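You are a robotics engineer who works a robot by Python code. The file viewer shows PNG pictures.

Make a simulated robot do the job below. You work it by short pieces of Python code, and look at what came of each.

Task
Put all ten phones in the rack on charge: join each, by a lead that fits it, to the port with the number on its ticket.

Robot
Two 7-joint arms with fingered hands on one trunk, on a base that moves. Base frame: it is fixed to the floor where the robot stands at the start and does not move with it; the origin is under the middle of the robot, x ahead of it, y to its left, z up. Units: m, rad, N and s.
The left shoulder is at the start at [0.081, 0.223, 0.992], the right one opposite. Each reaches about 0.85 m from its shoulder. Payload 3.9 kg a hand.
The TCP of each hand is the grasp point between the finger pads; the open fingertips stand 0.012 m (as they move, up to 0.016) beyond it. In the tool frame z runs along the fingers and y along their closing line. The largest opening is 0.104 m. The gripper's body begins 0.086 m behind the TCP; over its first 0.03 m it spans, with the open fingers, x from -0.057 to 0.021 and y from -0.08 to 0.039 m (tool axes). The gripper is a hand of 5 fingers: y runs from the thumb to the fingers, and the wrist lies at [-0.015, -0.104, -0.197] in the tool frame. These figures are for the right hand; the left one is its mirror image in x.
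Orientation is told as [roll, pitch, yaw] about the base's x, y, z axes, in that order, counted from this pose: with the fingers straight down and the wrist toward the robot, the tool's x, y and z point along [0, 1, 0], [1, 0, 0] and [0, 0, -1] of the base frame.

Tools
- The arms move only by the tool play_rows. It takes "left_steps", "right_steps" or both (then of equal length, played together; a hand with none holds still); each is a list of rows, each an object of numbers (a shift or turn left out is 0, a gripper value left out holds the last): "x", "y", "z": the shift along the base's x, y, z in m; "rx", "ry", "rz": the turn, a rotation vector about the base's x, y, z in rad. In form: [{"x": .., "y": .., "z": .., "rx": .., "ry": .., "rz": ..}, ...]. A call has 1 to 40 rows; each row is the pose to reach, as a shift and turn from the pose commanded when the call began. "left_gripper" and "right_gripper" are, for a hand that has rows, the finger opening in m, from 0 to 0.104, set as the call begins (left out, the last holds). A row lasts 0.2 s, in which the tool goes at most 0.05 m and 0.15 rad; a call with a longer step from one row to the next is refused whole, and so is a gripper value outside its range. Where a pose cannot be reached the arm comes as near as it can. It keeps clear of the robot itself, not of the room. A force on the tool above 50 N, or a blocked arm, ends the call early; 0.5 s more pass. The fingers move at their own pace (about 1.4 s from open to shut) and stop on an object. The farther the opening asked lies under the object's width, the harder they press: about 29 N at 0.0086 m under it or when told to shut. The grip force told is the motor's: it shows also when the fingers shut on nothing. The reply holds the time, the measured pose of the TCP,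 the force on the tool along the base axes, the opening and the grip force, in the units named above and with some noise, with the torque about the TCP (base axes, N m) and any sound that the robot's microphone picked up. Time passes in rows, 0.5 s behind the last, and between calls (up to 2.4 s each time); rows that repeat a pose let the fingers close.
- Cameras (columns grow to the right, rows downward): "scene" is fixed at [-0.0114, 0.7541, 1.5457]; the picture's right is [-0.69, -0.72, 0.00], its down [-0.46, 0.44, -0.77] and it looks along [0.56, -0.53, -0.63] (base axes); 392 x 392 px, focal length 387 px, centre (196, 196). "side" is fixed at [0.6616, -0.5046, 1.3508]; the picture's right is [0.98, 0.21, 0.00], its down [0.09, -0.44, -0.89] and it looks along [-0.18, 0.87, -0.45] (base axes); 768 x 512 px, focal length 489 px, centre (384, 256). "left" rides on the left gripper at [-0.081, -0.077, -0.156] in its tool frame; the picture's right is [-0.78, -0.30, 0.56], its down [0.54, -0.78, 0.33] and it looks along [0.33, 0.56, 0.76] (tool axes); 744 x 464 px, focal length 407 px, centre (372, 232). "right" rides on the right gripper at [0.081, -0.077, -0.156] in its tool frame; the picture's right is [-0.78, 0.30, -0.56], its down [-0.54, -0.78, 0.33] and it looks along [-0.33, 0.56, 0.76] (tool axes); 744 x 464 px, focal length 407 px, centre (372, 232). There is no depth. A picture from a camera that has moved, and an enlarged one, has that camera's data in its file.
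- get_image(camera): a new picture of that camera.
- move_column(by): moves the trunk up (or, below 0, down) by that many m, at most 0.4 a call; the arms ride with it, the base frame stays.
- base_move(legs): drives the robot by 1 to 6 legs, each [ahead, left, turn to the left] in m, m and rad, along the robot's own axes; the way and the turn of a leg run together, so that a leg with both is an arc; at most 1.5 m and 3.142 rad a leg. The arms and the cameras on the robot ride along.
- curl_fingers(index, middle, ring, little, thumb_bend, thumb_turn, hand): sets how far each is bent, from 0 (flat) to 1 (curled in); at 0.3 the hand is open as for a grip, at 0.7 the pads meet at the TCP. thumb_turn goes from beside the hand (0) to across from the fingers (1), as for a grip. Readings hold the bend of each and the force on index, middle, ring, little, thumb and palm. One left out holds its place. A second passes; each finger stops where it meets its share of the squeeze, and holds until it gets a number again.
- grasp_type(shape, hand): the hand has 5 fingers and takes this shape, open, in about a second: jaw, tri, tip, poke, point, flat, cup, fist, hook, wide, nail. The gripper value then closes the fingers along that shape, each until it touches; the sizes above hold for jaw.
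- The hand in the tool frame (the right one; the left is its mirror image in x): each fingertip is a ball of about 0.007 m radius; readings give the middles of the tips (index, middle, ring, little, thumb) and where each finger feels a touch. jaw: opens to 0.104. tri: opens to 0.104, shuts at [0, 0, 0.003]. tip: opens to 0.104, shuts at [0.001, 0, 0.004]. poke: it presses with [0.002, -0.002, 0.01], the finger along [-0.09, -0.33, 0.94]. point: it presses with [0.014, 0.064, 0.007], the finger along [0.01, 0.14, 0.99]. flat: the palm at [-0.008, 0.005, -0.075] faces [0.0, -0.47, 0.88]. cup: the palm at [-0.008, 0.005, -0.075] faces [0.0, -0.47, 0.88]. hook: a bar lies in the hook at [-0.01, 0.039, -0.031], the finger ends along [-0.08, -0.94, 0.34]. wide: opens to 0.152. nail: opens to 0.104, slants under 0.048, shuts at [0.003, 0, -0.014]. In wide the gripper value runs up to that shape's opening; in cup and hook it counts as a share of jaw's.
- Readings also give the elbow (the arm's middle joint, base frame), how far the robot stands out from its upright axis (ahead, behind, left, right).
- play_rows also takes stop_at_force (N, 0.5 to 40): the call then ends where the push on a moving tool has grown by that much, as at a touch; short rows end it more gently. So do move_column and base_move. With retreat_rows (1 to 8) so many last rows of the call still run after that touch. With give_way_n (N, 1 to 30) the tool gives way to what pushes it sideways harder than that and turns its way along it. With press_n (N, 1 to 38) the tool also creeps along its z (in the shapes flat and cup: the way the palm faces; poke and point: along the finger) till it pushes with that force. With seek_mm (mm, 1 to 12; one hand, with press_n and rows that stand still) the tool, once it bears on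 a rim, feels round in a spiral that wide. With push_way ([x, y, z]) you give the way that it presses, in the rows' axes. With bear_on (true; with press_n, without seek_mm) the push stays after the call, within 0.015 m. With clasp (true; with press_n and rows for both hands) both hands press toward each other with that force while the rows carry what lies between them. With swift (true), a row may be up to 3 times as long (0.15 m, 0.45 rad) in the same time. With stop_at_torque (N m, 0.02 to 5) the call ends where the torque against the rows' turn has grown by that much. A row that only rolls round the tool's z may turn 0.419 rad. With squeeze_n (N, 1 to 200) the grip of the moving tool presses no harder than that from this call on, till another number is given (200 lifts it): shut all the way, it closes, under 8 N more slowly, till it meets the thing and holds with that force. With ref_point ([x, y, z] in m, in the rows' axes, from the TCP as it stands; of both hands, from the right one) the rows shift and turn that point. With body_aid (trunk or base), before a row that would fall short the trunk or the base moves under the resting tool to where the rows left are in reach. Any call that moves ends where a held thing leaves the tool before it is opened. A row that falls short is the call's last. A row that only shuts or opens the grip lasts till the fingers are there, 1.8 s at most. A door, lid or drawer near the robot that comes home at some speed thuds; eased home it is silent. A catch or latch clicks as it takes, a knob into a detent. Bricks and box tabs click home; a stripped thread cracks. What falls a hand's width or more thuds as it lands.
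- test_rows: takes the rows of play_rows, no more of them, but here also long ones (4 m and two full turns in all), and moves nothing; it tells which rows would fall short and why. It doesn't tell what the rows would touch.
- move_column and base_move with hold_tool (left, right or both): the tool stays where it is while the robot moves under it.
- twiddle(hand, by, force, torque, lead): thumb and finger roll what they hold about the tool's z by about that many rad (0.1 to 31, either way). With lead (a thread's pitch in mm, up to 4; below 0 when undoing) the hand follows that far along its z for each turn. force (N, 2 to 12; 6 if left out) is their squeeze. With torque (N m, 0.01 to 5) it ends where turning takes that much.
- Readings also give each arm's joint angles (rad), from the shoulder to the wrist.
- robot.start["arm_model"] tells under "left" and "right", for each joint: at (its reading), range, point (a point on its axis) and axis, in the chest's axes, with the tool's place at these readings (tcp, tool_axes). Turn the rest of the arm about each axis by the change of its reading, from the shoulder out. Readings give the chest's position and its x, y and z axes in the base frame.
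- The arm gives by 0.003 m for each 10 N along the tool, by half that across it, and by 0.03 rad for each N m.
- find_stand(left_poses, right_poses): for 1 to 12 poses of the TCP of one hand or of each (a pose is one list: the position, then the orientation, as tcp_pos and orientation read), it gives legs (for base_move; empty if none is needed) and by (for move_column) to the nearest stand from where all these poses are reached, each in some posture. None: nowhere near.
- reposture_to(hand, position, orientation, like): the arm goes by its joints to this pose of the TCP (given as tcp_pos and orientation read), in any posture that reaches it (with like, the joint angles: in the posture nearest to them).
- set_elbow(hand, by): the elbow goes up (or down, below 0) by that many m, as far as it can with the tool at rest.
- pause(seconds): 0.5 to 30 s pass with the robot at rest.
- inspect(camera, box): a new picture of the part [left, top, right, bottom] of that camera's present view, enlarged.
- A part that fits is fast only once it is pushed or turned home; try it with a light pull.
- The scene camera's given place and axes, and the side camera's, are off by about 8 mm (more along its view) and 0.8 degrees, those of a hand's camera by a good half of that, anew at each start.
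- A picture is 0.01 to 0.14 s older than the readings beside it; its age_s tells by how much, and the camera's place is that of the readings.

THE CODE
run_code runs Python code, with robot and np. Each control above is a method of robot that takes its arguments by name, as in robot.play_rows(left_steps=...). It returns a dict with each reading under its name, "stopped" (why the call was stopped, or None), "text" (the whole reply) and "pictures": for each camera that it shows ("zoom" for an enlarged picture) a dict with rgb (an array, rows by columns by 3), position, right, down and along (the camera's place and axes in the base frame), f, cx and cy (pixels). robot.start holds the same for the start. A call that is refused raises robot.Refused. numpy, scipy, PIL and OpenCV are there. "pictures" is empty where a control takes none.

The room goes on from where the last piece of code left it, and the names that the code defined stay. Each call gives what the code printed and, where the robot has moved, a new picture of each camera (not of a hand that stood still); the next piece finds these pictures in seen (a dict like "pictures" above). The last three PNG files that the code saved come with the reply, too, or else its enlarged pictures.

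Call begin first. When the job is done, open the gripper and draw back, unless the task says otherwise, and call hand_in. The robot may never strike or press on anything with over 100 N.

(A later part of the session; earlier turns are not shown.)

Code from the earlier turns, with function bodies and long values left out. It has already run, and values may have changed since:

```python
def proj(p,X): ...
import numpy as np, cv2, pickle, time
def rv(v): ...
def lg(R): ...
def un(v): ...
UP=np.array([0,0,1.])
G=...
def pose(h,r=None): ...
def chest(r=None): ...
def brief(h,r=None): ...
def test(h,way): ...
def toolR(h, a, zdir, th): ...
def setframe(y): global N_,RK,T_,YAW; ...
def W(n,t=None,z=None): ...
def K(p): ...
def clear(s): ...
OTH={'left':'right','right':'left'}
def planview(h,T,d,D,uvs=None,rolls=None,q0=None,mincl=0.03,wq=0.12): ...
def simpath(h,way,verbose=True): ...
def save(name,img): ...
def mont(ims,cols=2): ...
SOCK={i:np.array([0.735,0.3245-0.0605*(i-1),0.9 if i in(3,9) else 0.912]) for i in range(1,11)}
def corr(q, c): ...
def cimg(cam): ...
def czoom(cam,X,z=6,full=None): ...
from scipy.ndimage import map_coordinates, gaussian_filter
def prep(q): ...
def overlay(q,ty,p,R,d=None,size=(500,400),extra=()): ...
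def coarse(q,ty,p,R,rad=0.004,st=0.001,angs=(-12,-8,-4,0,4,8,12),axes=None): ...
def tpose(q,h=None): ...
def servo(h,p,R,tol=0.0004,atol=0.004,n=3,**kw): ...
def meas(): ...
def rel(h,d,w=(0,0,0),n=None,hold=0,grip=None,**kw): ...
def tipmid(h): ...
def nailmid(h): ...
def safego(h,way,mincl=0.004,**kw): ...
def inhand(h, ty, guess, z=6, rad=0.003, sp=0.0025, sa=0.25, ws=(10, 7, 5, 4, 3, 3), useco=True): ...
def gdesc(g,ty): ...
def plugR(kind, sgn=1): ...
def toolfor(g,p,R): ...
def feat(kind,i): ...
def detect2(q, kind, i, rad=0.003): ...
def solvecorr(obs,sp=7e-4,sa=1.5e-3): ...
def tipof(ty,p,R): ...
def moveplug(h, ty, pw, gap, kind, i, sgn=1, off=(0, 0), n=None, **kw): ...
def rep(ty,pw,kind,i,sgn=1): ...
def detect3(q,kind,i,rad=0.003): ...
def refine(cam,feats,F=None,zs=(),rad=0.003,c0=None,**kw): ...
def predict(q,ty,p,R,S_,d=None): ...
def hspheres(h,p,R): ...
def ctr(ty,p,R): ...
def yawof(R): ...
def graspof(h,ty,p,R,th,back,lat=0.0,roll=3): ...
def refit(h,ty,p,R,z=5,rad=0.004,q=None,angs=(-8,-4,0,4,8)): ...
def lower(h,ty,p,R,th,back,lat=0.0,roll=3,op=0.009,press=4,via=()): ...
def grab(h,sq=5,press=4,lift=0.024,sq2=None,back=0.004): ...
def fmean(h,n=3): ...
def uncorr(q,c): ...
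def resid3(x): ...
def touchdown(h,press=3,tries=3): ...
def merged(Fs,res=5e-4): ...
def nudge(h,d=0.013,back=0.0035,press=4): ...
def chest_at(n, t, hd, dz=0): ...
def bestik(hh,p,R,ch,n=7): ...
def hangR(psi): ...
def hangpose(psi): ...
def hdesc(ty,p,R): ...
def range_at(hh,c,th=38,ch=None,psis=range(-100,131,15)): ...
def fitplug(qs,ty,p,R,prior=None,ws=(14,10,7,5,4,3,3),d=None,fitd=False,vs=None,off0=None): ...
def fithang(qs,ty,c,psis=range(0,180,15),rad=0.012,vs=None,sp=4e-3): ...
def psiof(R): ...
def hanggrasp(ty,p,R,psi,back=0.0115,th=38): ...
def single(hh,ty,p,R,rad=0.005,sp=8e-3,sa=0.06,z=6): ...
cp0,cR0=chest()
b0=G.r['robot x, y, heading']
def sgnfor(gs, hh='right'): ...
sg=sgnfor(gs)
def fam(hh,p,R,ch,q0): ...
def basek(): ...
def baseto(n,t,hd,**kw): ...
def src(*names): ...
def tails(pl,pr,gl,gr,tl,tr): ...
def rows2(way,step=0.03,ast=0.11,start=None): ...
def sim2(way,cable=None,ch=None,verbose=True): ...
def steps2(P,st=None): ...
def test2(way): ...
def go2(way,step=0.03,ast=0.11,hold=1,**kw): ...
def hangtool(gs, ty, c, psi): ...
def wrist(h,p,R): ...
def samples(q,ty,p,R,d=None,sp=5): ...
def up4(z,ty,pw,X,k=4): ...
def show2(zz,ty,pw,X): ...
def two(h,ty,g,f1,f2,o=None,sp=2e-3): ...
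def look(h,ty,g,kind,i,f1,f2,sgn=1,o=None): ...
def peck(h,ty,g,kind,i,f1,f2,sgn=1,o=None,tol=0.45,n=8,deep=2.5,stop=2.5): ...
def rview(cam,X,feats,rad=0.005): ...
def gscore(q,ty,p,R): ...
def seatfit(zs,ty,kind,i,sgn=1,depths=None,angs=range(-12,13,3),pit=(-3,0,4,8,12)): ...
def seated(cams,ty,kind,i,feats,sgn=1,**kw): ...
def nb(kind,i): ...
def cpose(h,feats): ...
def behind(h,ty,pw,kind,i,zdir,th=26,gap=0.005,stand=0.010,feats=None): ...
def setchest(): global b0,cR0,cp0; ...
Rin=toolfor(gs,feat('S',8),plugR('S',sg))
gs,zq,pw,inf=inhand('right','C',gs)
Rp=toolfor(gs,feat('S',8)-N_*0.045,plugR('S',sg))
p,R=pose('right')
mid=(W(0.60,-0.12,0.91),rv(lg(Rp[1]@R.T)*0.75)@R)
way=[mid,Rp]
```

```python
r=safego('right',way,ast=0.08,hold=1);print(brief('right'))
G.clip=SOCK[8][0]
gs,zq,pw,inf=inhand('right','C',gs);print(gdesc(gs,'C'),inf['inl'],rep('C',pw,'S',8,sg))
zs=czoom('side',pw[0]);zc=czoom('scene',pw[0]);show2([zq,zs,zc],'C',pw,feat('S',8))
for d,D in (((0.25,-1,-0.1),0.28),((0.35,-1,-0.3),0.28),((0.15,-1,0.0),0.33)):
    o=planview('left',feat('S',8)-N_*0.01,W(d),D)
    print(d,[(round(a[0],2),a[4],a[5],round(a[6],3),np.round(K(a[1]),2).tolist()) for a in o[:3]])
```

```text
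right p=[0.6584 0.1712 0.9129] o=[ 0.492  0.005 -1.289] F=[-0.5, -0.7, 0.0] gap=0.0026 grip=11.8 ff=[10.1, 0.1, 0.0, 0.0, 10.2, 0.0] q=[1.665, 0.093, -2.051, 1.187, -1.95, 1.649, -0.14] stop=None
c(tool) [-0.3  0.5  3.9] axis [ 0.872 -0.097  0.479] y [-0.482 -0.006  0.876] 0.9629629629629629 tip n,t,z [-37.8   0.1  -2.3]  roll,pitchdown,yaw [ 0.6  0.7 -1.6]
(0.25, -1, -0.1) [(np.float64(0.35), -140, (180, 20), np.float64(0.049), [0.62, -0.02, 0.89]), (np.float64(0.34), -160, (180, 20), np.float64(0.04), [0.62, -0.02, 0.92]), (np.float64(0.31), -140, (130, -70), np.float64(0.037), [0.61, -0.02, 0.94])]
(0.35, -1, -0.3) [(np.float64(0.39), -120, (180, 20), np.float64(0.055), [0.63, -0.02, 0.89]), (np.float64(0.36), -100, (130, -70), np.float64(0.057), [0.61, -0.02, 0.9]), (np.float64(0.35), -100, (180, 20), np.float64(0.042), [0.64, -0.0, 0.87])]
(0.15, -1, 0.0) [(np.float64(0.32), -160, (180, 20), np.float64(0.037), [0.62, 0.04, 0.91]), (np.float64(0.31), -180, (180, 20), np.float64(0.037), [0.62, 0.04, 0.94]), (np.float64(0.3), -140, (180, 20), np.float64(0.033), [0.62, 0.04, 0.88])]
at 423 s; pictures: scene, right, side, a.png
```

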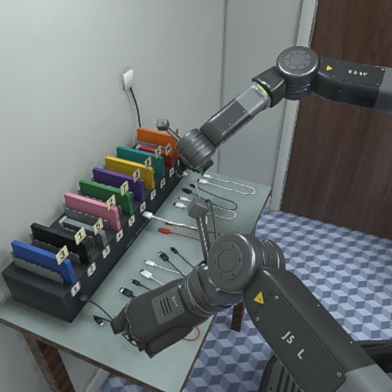

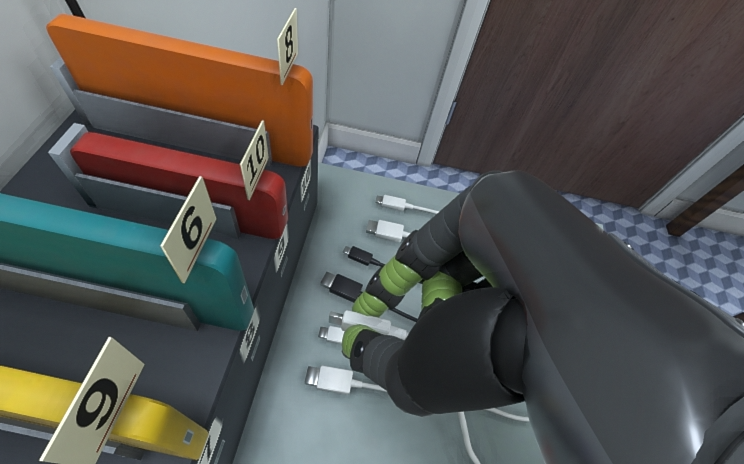

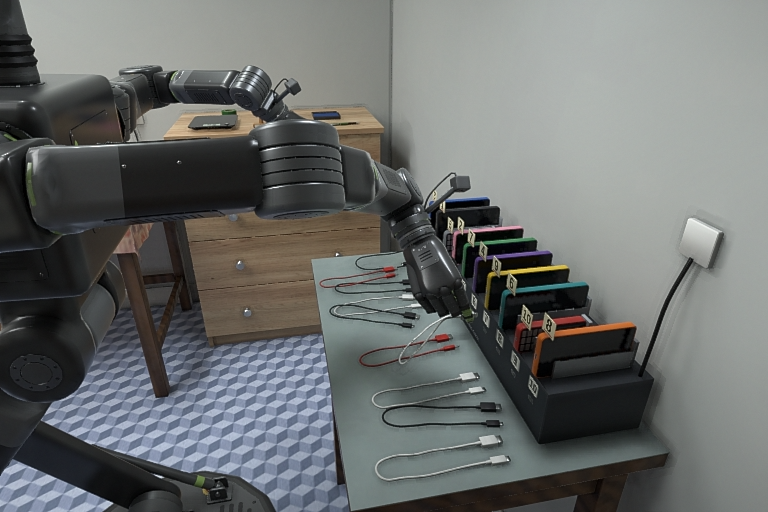

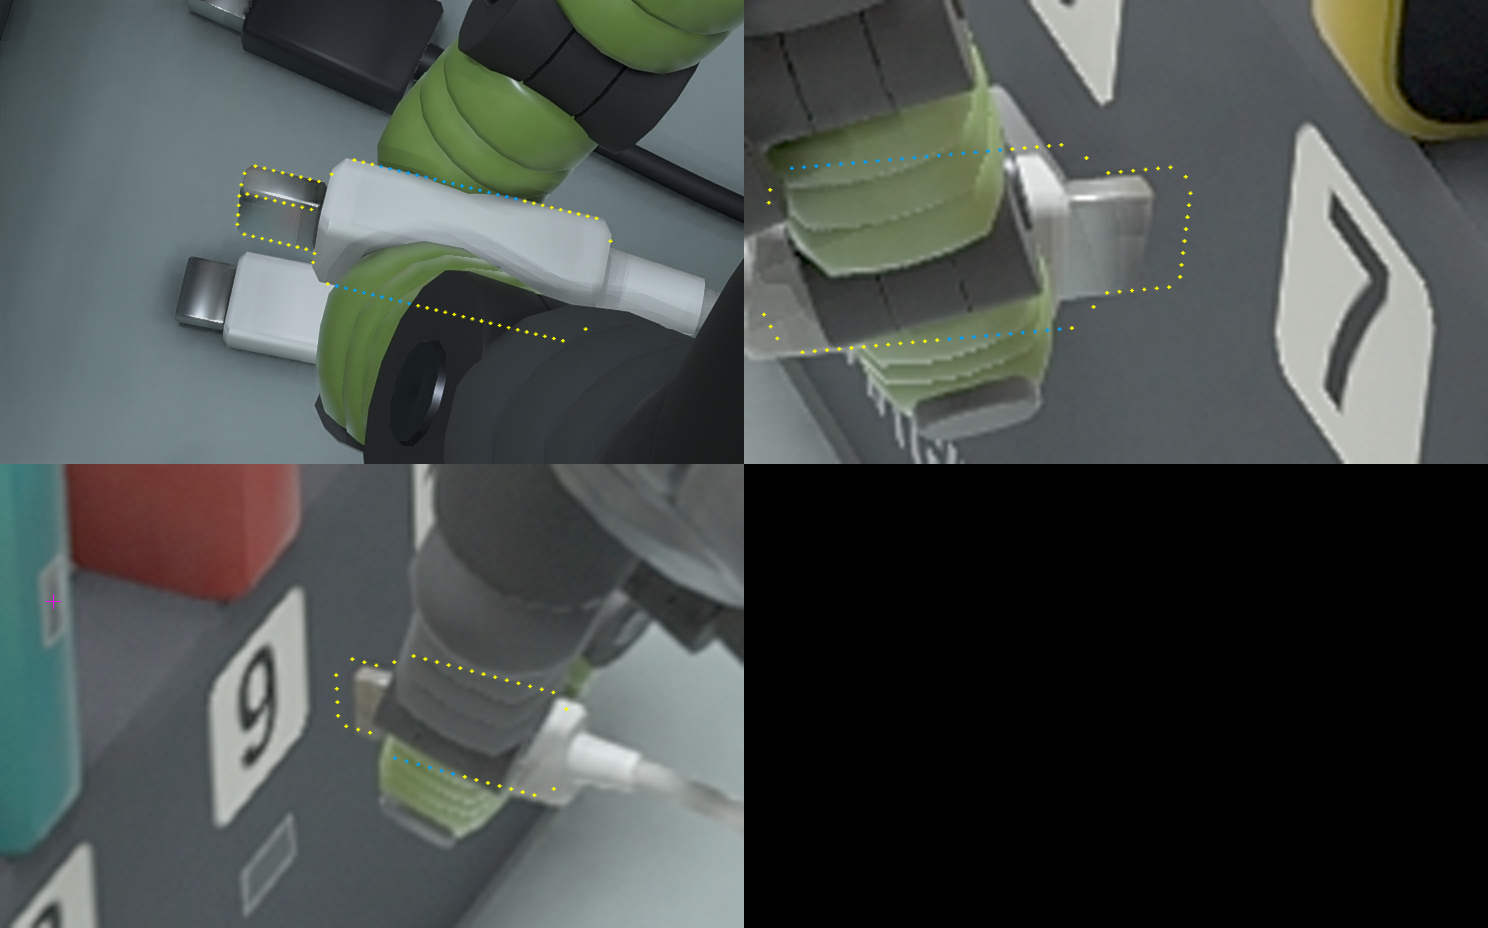

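```python
lib12='''
def gmap(q):
    prep(q)
    if 'hx' not in q:
        s=q['sm'] if q['cam'] not in OTH else gaussian_filter(q['sm'],(0.8,0.8,0));q['hx']=np.gradient(s,axis=1);q['hy']=np.gradient(s,axis=0)
def shiftscore(q,ty,p,R,D,cap=9):
    gmap(q);S_=samples(q,ty,p,R,sp=2.5)
    if len(S_)<4:return np.zeros(len(D))
    c=tipof(ty,p,R);d=proj(q,c+D)-proj(q,c);u=S_[None,:,6]+d[:,:1]-0.5;v=S_[None,:,7]+d[:,1:]-0.5;e=0
    for ch in range(3):
        e=e+(map_coordinates(q['hx'][...,ch],[v,u],order=1,mode='nearest')*S_[None,:,4]+map_coordinates(q['hy'][...,ch],[v,u],order=1,mode='nearest')*S_[None,:,5])**2
    ok=map_coordinates(q['gm'],[v,u],order=0,mode='nearest')==0;e=np.sqrt(e)
    return (cap*np.tanh(e/cap)*ok).sum(1)/(ok.sum(1)+0.2*len(S_))
def grid3(r,st):
    g=np.arange(-r,r+st/2,st);return np.stack(np.meshgrid(g,g,g),-1).reshape(-1,3)
def ownfit(h,ty,g,f1,sp=2e-3):
    F1=cimg(h);pt,Rt=tpose(F1);p,R=pt+Rt@g[0],Rt@g[1];z1=czoom(h,p-R[:,0]*0.002,full=F1)
    c1,i1=refine(h,f1,F1,[z1],rad=0.005) if f1 else (np.zeros(6),None)
    good=c1.any() and np.linalg.norm(c1[:3])<0.0045 and len([a for a in i1[0] if a!='dropped' and a[1]>10])-i1[0].count('dropped')>=2
    if not good:c1=getattr(G,'c1',np.zeros(6))
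    G.c1=c1;z1=corr(z1,c1);pt,Rt=tpose(corr(F1,c1));p,R=pt+Rt@g[0],Rt@g[1]
    pr=lambda a,b:np.r_[(a-p)/sp,lg(b@R.T)/0.1]
    a=fitplug([z1],ty,p,R,pr,ws=(10,7,5,4,3));s,p1,R1=coarse(z1,ty,p,R,0.003,angs=(-6,-3,0,3,6))[0]
    if np.linalg.norm(p1-a[0])>0.0004:a=max(a,fitplug([z1],ty,p1,R1,pr,ws=(10,7,5,4,3)),key=lambda r:r[2]['score'])
    return a,z1,(pt,Rt),good,i1
def two(h,ty,g,f1,f2=None,o=('side','scene')):
    (p1,R1,inf),z1,(pt,Rt),good,i1=ownfit(h,ty,g,f1);tip=tipof(ty,p1,R1);zs=[];i2=None
    for cam in ([o] if isinstance(o,str) else o):
        F2=cimg(cam);z=czoom(cam,p1+R1[:,0]*0.004,full=F2)
        if cam in OTH:c2,i2=refine(cam,f2,F2,[z],rad=0.007);z=corr(z,c2)
        if getattr(G,'only',None):z['only']=G.only
        zs.append(z)
    d=un(tip-z1['position']);sl=0.0009 if good else 0.006
    def tot(D):
        al=D@d;lt=np.linalg.norm(D-al[:,None]*d,axis=1);each=np.array([shiftscore(z,ty,p1,R1,D) for z in zs])
        return each.mean(0)*np.exp(-0.5*(al/0.007)**2-0.5*(lt/sl)**2),each
    D=grid3(0.0044,0.0004);al=D@d;D=D[np.linalg.norm(D-al[:,None]*d,axis=1)<sl*1.3];s,_=tot(D);D=D[s.argmax()]+grid3(0.0005,0.0001);s,each=tot(D)
    w=np.maximum(s-0.97*s.max(),0);x=(D*w[:,None]).sum(0)/w.sum()
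    inf.update(slide=(x@d)*1000,lat=np.linalg.norm(x-(x@d)*d)*1000,sc2=each[:,s.argmax()].mean(),each=np.round(each[:,s.argmax()],1),good=good);G.tp=(pt+x,Rt)
    return (p1+x,R1),(Rt.T@(p1-pt),Rt.T@R1),[dict(z1,position=z1['position']+x)]+zs,(inf,i1,i2)
def idesc(inf):
    i=inf[0];return 'inl %.2f ref %d sl %.1f lat %.1f sc %s'%(i['inl'],i['good'],i['slide'],i['lat'],i['each'])
def show2(zz,ty,pw,X):
    ims=[overlay(z,ty,*pw,size=(500,400),extra=[X]) if z['cam'] in OTH else up4(z,ty,pw,X)[32:432,122:622] for z in zz]
    save('a.png',mont(ims,3))
def look(h,ty,g,kind,i,f1,f2=None,sgn=1,o=('side','scene')):
    pw,g,zz,inf=two(h,ty,g,f1,f2,o=o);print(rep(ty,pw,kind,i,sgn),gdesc(g,ty)[:50],idesc(inf));G.last=(pw,g,zz,inf)
    show2(zz,ty,pw,feat(kind,i));return pw,g
def peck(h,ty,g,kind,i,f1,f2=None,sgn=1,o=('side','scene'),tol=0.45,n=8,deep=2.5,stop=2.5):
    for k in range(n):
        F=fmean(h);pw,g,zz,inf=two(h,ty,g,f1,f2,o=o);e=K(tipof(ty,*pw)-feat(kind,i))*1000;w=lg(plugR(kind,sgn)@pw[1].T)
        print(k,rep(ty,pw,kind,i,sgn),'F',np.round(F,1),'ff',G.r[h+'_finger forces'][0],idesc(inf),gdesc(g,ty)[:25])
        G.last=(pw,g,zz,inf)
        if G.r[h+'_finger forces'][0]<0.8:print('lost');break
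        if e[0]>1.3 or k==n-1:break
        if inf[0]['inl']<0.45:print('bad fit');break
        lat=max(abs(e[1]),abs(e[2]))
        if lat>4:print('far off');break
        if F[0]<-0.8 or (e[0]>-0.3 and lat>tol): rel(h,W(-2.2-e[0],-e[1]*0.7,-e[2]*0.7)*1e-3,n=3)
        elif lat<tol and e[0]>-3.3: rel(h,W(deep-e[0],-e[1]*0.5,-e[2]*0.5)*1e-3,n=int((deep-e[0])/0.6)+1,stop_at_force=stop)
        else: rel(h,W(-2.0-e[0] if e[0]>-6 else -3.0-e[0],-e[1],-e[2])*1e-3,n=3)
    show2(zz,ty,pw,feat(kind,i))
    return pw,g,e
'''
open('lib12.py','w').write(lib12);exec(lib12)
G.c1=np.zeros(6);f1=[('S',8),('S',7),('S',9),('P',8),('P',9),('S',10)]
t0=time.time();pw,gs=look('right','C',gs,'S',8,f1,sgn=sg);print(G.last[3][1],time.time()-t0)
pw2,_=look('right','C',gs,'S',8,[],sgn=sg)
r=moveplug('right','C',pw,0.007,'S',8,sg,stop_at_force=3);pw,gs=look('right','C',gs,'S',8,f1,sgn=sg);print(G.last[3][1])
```

```text
tip n,t,z [-40.2   0.5  -2.7]  roll,pitchdown,yaw [ 0.8  0.7 -1.6] c(tool) [-0.3  0.5  4. ] axis [ 0.873 -0.097  0.47 inl 0.96 ref 1 sl -2.1 lat 0.2 sc [6.  6.6]
([('S8', 25, [-32.1, -13.3]), ('S7', 24, [-40.6, -12.6]), ('S9', 33, [-25.5, -11.4]), ('P8', 48, [-23.3, -9.2]), ('P9', 43, [-20.6, -8.9]), ('S10', 37, [-20.5, -20.9]), 'dropped', 'dropped'], np.float64(0.1), [1.7, 0.9, 2.2, -2.6, 0.6, -0.4]) 12.821346521377563
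tip n,t,z [-40.3   0.6  -2.8]  roll,pitchdown,yaw [ 0.8  0.7 -1.6] c(tool) [-0.3  0.5  4. ] axis [ 0.873 -0.097  0.47 inl 0.96 ref 0 sl -2.1 lat 0.4 sc [6.2 6.7]
tip n,t,z [-6.4 -0.6 -0.3]  roll,pitchdown,yaw [ 0.2 -0.3  0.1] c(tool) [-0.3  0.5  4. ] axis [ 0.873 -0.101  0.47 inl 0.96 ref 1 sl -1.2 lat 0.0 sc [6.1 5.2]
([('S8', 41, [-10.2, -20.6]), ('S9', 26, [-9.3, -16.0]), ('P8', 38, [-8.4, -13.4]), ('P9', 27, [-8.2, -12.3]), ('S10', 19, [-8.9, -20.3]), 'dropped'], np.float64(1.5), [0.3, 2.0, 1.2, 0.7, 2.1, 1.8])
at 425 s; pictures: scene, right, side, a.png
```

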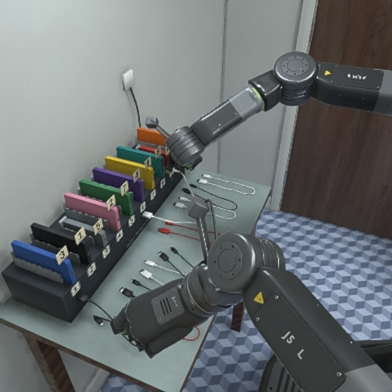

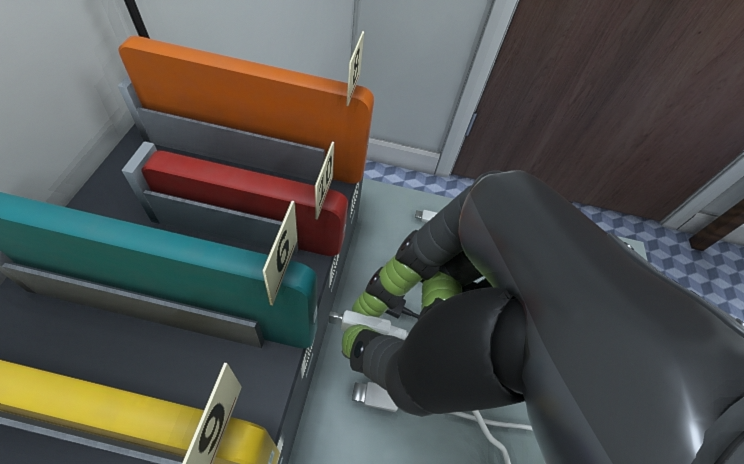

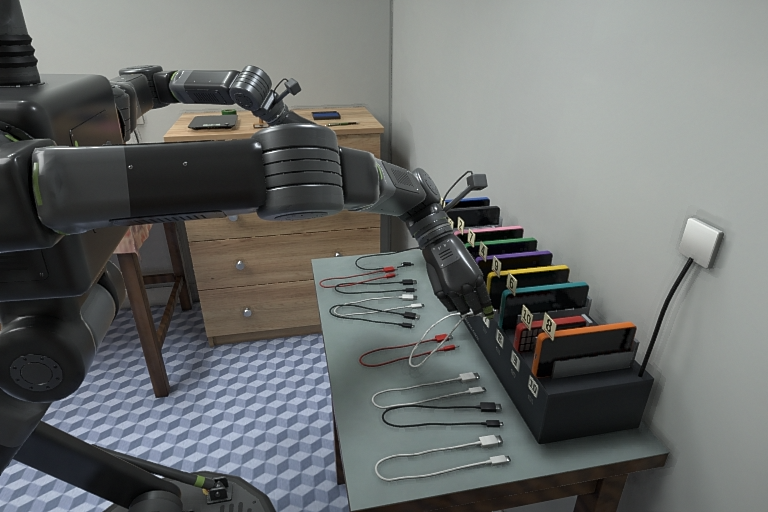

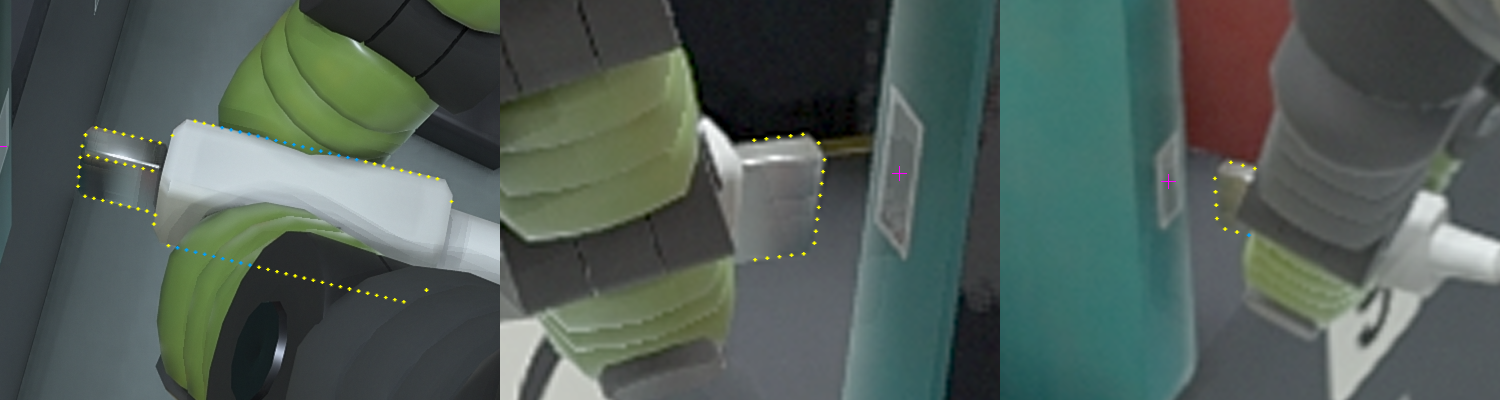

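```python
pw,gs,e=peck('right','C',gs,'S',8,f1,sgn=sg,tol=0.4,deep=3.0);print(brief('right'))
```

```text
0 tip n,t,z [-6.6 -0.4 -0.5]  roll,pitchdown,yaw [ 0.2 -0.4  0.1] F [-0.1 -0.3  0.2] ff 10.0 inl 0.95 ref 1 sl -0.8 lat 0.0 sc [6.2 5.2] c(tool) [-0.3  0.5  3.9] 
1 tip n,t,z [-1.6  0.9  0.8]  roll,pitchdown,yaw [ 0.2 -0.2  0.1] F [-0.2  0.   0.1] ff 10.2 inl 0.96 ref 1 sl -0.2 lat 0.0 sc [7.  6.7] c(tool) [-0.3  0.5  3.9] 
2 tip n,t,z [-2.5 -1.2  0.2]  roll,pitchdown,yaw [-0.3  0.   1.6] F [ 0.2  0.  -0.2] ff 10.1 inl 0.98 ref 1 sl -0.5 lat 0.0 sc [6.6 6.5] c(tool) [-0.6  0.6  3.9] 
3 tip n,t,z [-2.1 -0.4  0.2]  roll,pitchdown,yaw [ 0.6 -0.2  0.4] F [-0.2  0.2  0. ] ff 10.5 inl 0.99 ref 1 sl -0.5 lat 0.0 sc [6.9 6.5] c(tool) [-0.3  0.6  3.8] 
4 tip n,t,z [-1.9  0.6  0. ]  roll,pitchdown,yaw [ 0.6 -0.2  0.4] F [-0.4  0.1  0.1] ff 10.4 inl 0.97 ref 1 sl -0.2 lat 0.0 sc [7.1 6.6] c(tool) [-0.3  0.6  3.8] 
5 tip n,t,z [-2.3  0.3 -0.3]  roll,pitchdown,yaw [ 0.7 -0.2  0.4] F [-0.1 -0.1 -0. ] ff 10.4 inl 0.96 ref 1 sl -0.4 lat 0.0 sc [7.1 6.4] c(tool) [-0.3  0.6  3.8] 
  ! ["stopped in row 9 (right hand): the force on the tool changed by as much as was asked; the commanded pose now lies on the row's line, as far along as the tool got"]
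6 tip n,t,z [1.  0.1 0.6]  roll,pitchdown,yaw [1.8 0.3 1.6] F [-1.7 -0.2  0. ] ff 11.0 inl 0.76 ref 1 sl 0.8 lat 0.1 sc [7.4 4.7] c(tool) [-0.6  0.3  3.4] 
7 tip n,t,z [-1.5  0.1  0.6]  roll,pitchdown,yaw [-0.1 -0.6  1.6] F [-0.2 -0.1  0.2] ff 11.0 inl 0.94 ref 1 sl -0.1 lat 0.1 sc [6.9 6.6] c(tool) [-0.2  0.2  3.6] 
right p=[0.6967 0.1834 0.9151] o=[ 0.509 -0.009 -1.261] F=[-0.18, -0.19, 0.22] gap=0.0041 grip=11.7 ff=[11.0, 0.0, 0.0, 0.0, 11.0, 0.0] q=[1.637, 0.03, -2.063, 0.984, -1.974, 1.58, -0.274] stop=None
at 439 s; pictures: scene, right, side, a.png
```

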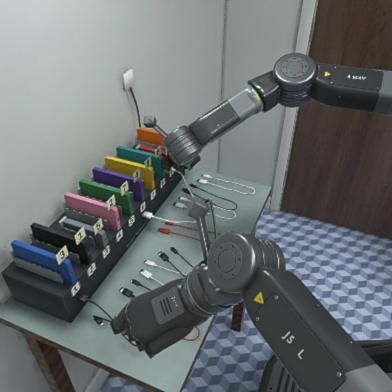

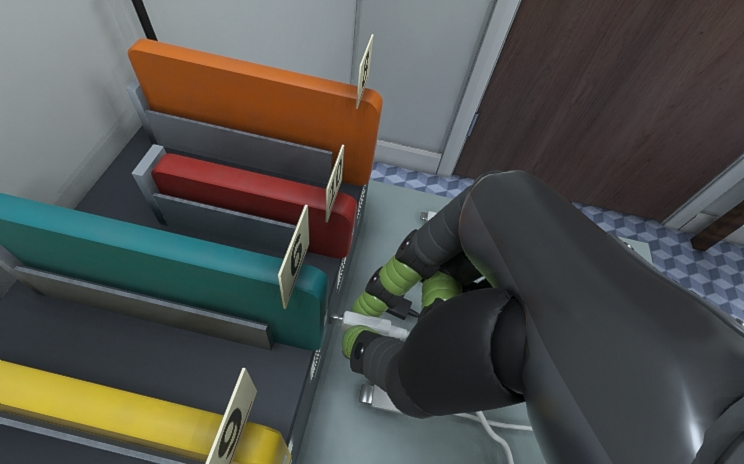

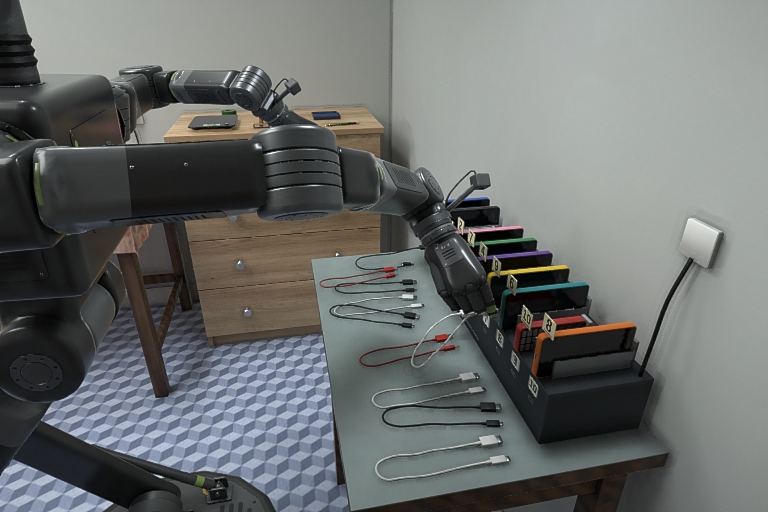

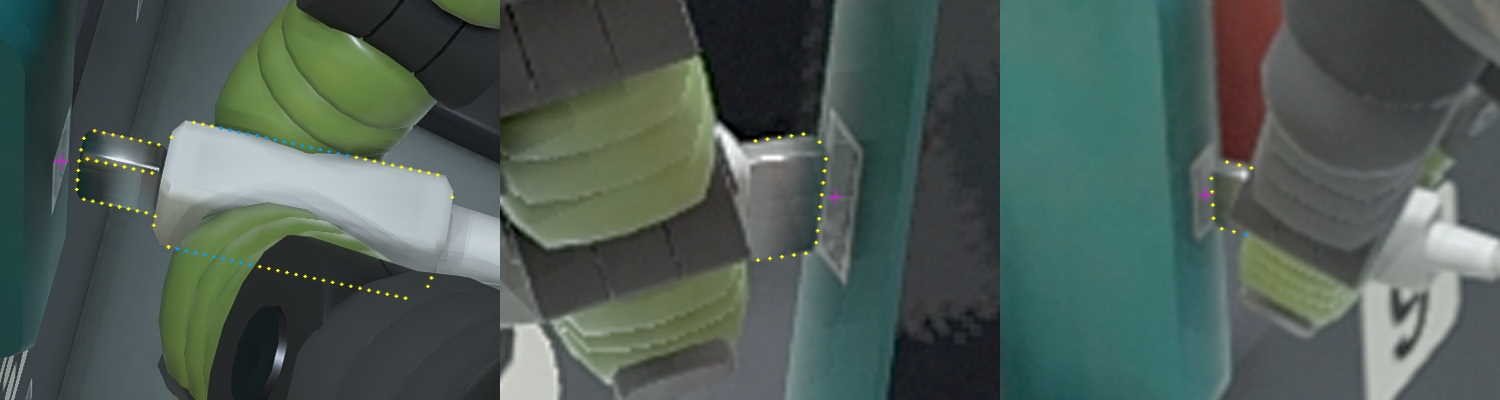

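```python
r=rel('right',W(0.006,0,-0.0003),n=12,stop_at_force=6);print(brief('right'),r['right_fingertips'][::4])
pw,gs=look('right','C',gs,'S',8,f1,sgn=sg);print(fmean('right'))
```

```text
right p=[0.7007 0.1856 0.9158] o=[ 0.505 -0.01  -1.262] F=[-4.9, -2.1, 0.1] gap=0.0036 grip=12.0 ff=[10.7, 0.0, 0.0, 0.1, 10.9, 0.0] q=[1.63, 0.017, -2.063, 0.948, -1.974, 1.569, -0.295] stop=None [[0.0007, 0.0065, 0.004], [-0.0001, -0.0094, 0.0016]]
tip n,t,z [1.4 0.4 0. ]  roll,pitchdown,yaw [-0.7 -3.   1.7] c(tool) [-1.   0.3  3.5] axis [ 0.892 -0.125  0.43 inl 0.92 ref 1 sl 2.3 lat 0.2 sc [7.4 3.5]
[-4.6352 -0.0998  0.21  ]
at 442 s; pictures: scene, right, side, a.png
```

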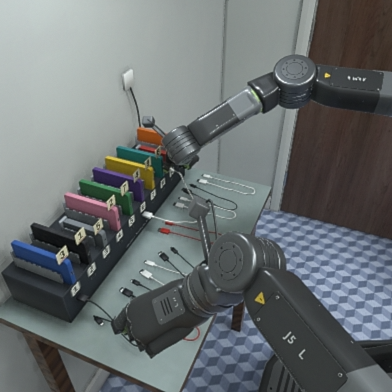

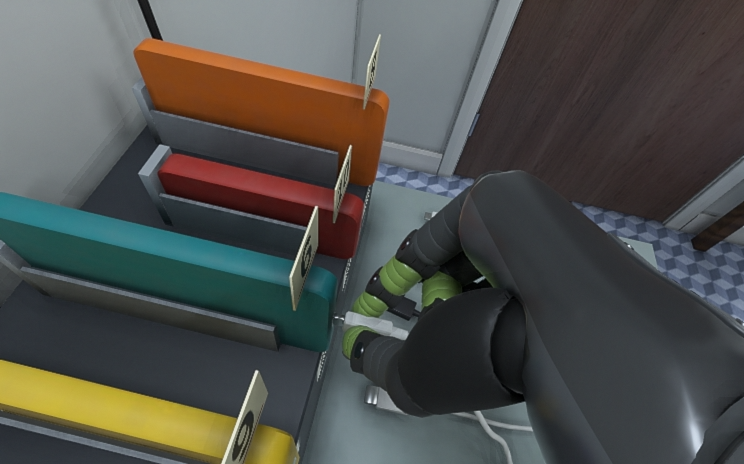

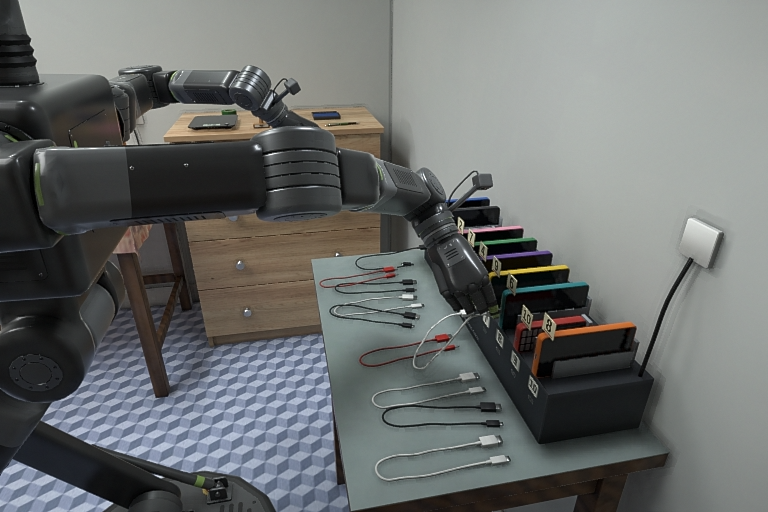

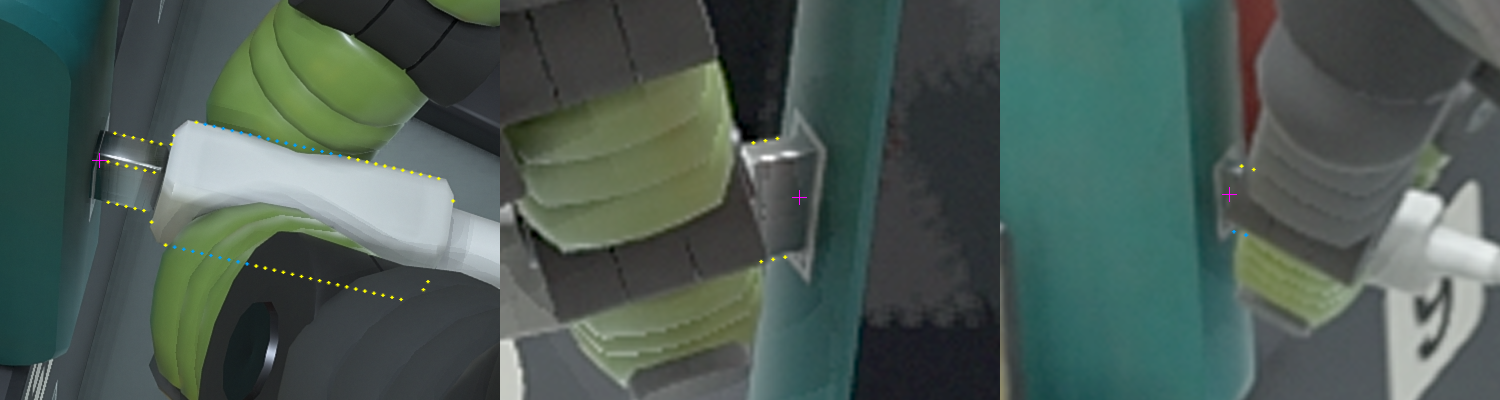

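```python
r=rel('right',W(0.0,0,0.0007),n=2);r=rel('right',W(0.009,0.0004,0),n=16,stop_at_force=8);print(brief('right'),r['right_fingertips'][::4])
pw,gs=look('right','C',gs,'S',8,f1,sgn=sg);print(fmean('right'))
```

```text
! ['heard: snap']
right p=[0.7062 0.188  0.9162] o=[ 0.503 -0.008 -1.264] F=[-8.2, -3.2, -0.6] gap=0.0036 grip=11.7 ff=[10.9, 0.1, 0.1, 0.1, 11.0, 0.0] q=[1.618, -0.003, -2.061, 0.885, -1.97, 1.559, -0.333] stop=None [[0.0007, 0.0065, 0.004], [-0.001, -0.0081, 0.0021]]
<string>:38: RuntimeWarning: invalid value encountered in divide
tip n,t,z [nan nan nan]  roll,pitchdown,yaw [-1.7  0.6  1.7] c(tool) [-1.5  0.4  1.7] axis [ 0.862 -0.127  0.49 inl 0.97 ref 0 sl nan lat nan sc [0. 0.]
Traceback (most recent call last):
  File "code111", line 3, in <module>
    pw,gs=look('right','C',gs,'S',8,f1,sgn=sg);print(fmean('right'))
          ~~~~^^^^^^^^^^^^^^^^^^^^^^^^^^^^^^^^
  File "code45", line 4, in samples
    S_=_samples1(q,ty,p,R,d,sp)
ValueError: Points cannot contain NaN
at 446 s; pictures: scene, right, side, 1273_zoom.png, 1275_zoom.png, 1277_zoom.png
```

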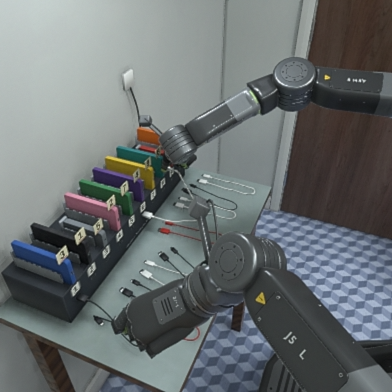

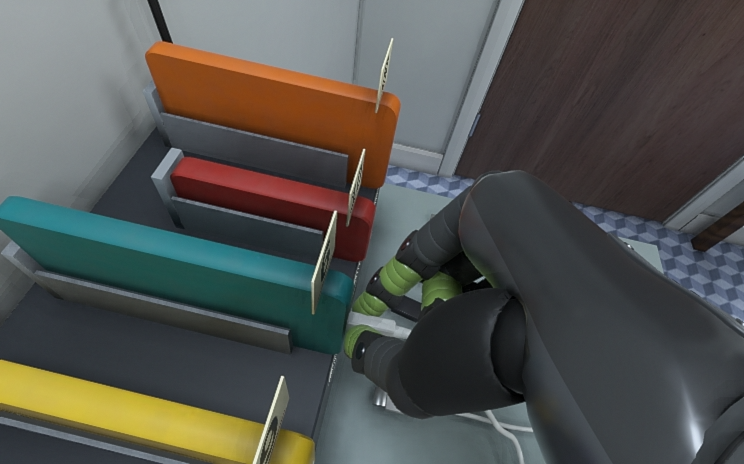

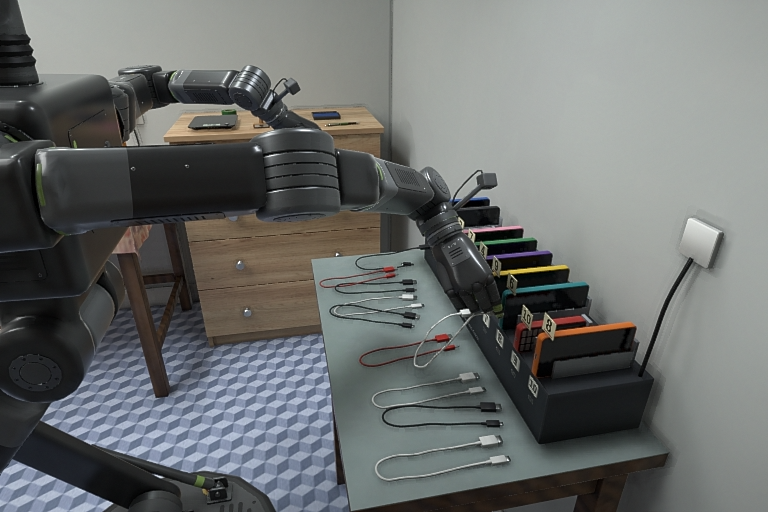

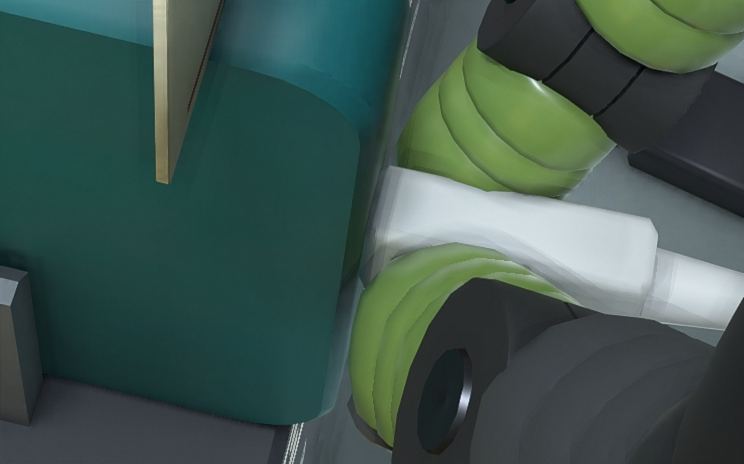

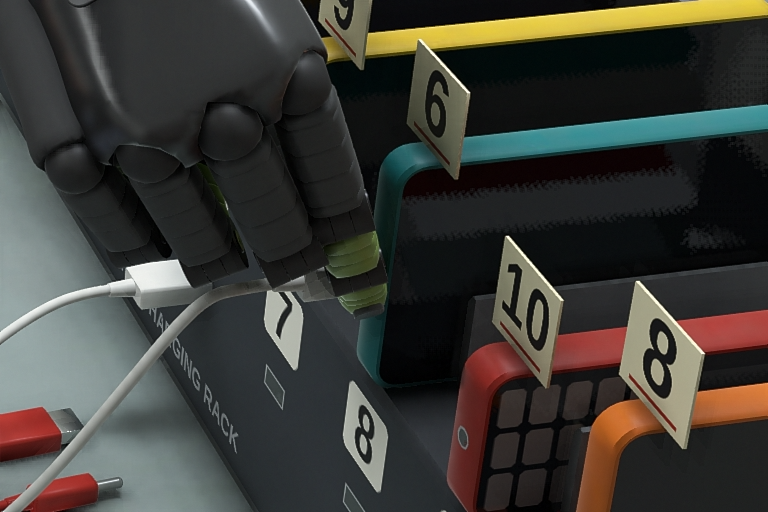

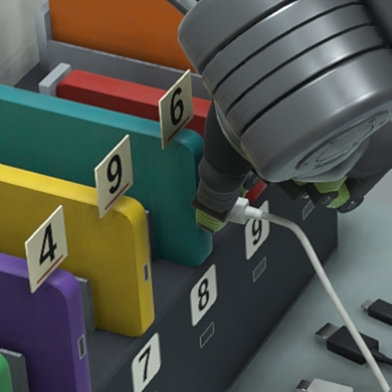

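```python
s=open('lib12.py').read().replace("w=np.maximum(s-0.97*s.max(),0);x=(D*w[:,None]).sum(0)/w.sum()","w=np.maximum(s-0.97*s.max(),0);x=(D*w[:,None]).sum(0)/w.sum() if w.sum()>0 else np.zeros(3)");open('lib12.py','w').write(s);exec(s)
r=rel('right',-N_*0.003,n=5,hold=2);print(fmean('right'))
r=rel('right',-N_*0.0015,n=4,hold=1,stop_at_force=2.5);print(fmean('right'))
r=rel('right',[0,0,0],n=1,hold=5,grip=0.03);print(brief('right'))
r=rel('right',W(-0.035,0,0.045),n=5,hold=1,stop_at_force=4)
G.used|={('S',8)}
pw=seated(['right','side','scene'],'C','S',8,nb('S',8),sgn=sg,angs=(-4,0,4),pit=(0,4),depths=[0.004,0.005,0.006,0.0065])
```

```text
[-5.9325 -0.0544  0.06  ]
[-3.6322 -0.4759  0.55  ]
right p=[0.7053 0.1885 0.9154] o=[ 0.509 -0.006 -1.263] F=[-0.47, -0.33, 0.06] gap=0.0311 grip=0.0 ff=[0.0, 0.0, 0.0, 0.0, 0.1, 0.0] q=[1.621, 0.0, -2.063, 0.902, -1.974, 1.56, -0.319] stop=None
seated? tip n,t,z [7.2 0.4 0.2]  roll,pitchdown,yaw [ 1.4  0.1 -0.4] of 6.5 inl 0.99 score 14.7
at 456 s; pictures: scene, right, side, a.png
```

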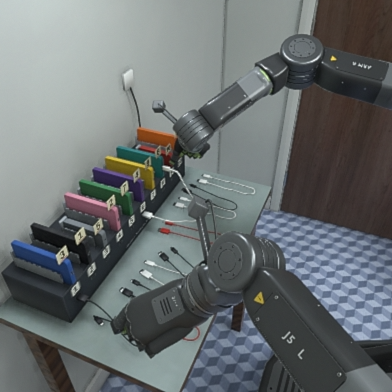

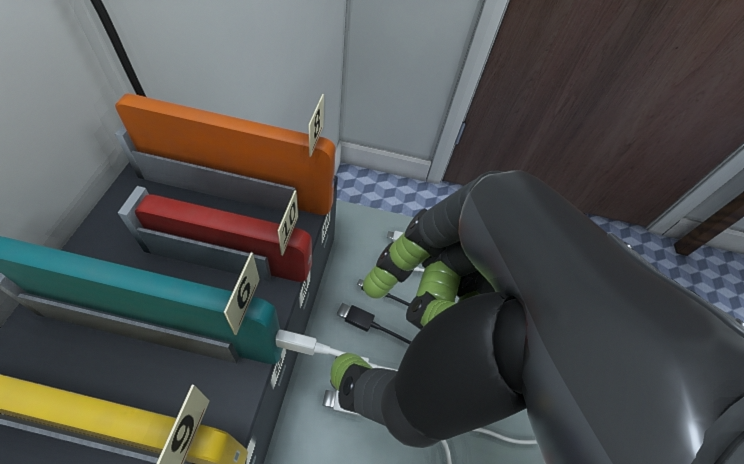

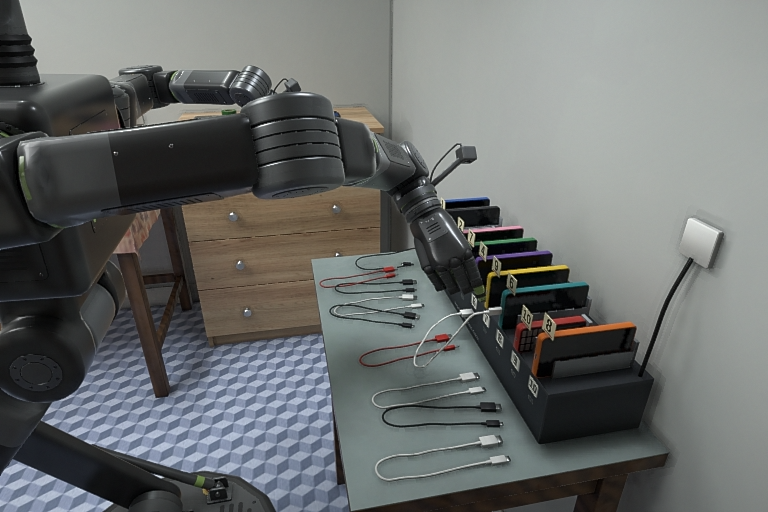

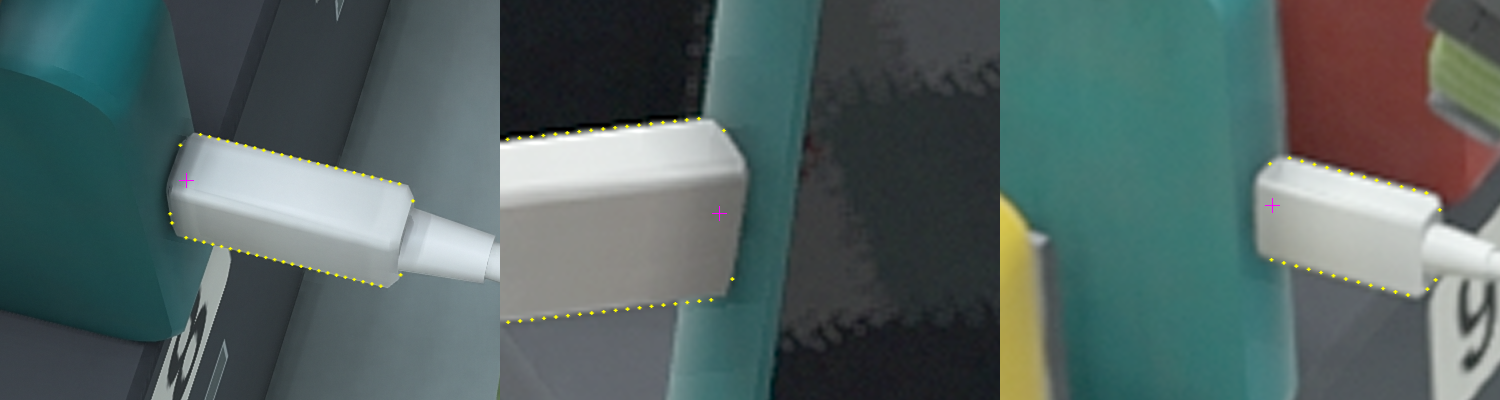

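```python
G.clip=None
p,R=pose('right')
way=[(p+W(-0.08,-0.03,0.06),R),(W(0.47,-0.17,1.05),toolR('right',N_*0.8+T_*0.6,-UP,15))]
r=safego('right',way,hold=1);print(brief('right'))
way=[(W(0.47,0.25,1.05),toolR('left',N_*0.8-T_*0.6,-UP,15))];r=safego('left',way,hold=1);print(brief('left'))
Fs=[cimg('left'),cimg('right')]
save('a.png',merged(Fs));save('b.png',mont([czoom('side',W(0.64,-0.03,0.83),z=3),czoom('scene',W(0.64,-0.03,0.83),z=3)]))
```

```text
right p=[0.5012 0.0282 1.0462] o=[ 0.257 -0.007 -0.51 ] F=[-0.6, 0.0, 0.0] gap=0.0311 grip=0.0 ff=[0.1, 0.0, 0.0, 0.1, 0.0, 0.0] q=[2.194, 0.735, -2.026, 2.351, -1.878, 1.618, -0.583] stop=None
left p=[0.3349 0.4178 1.0499] o=[-0.261  0.     1.334] F=[-0.4, -1.1, 0.1] gap=0.0314 grip=0.1 ff=[0.0, 0.1, 0.0, 0.0, 0.0, 0.0] q=[1.613, 0.972, -1.382, 2.374, 1.052, -1.95, 2.25] stop=None
at 461 s; pictures: scene, right, left, side, a.png, b.png
```

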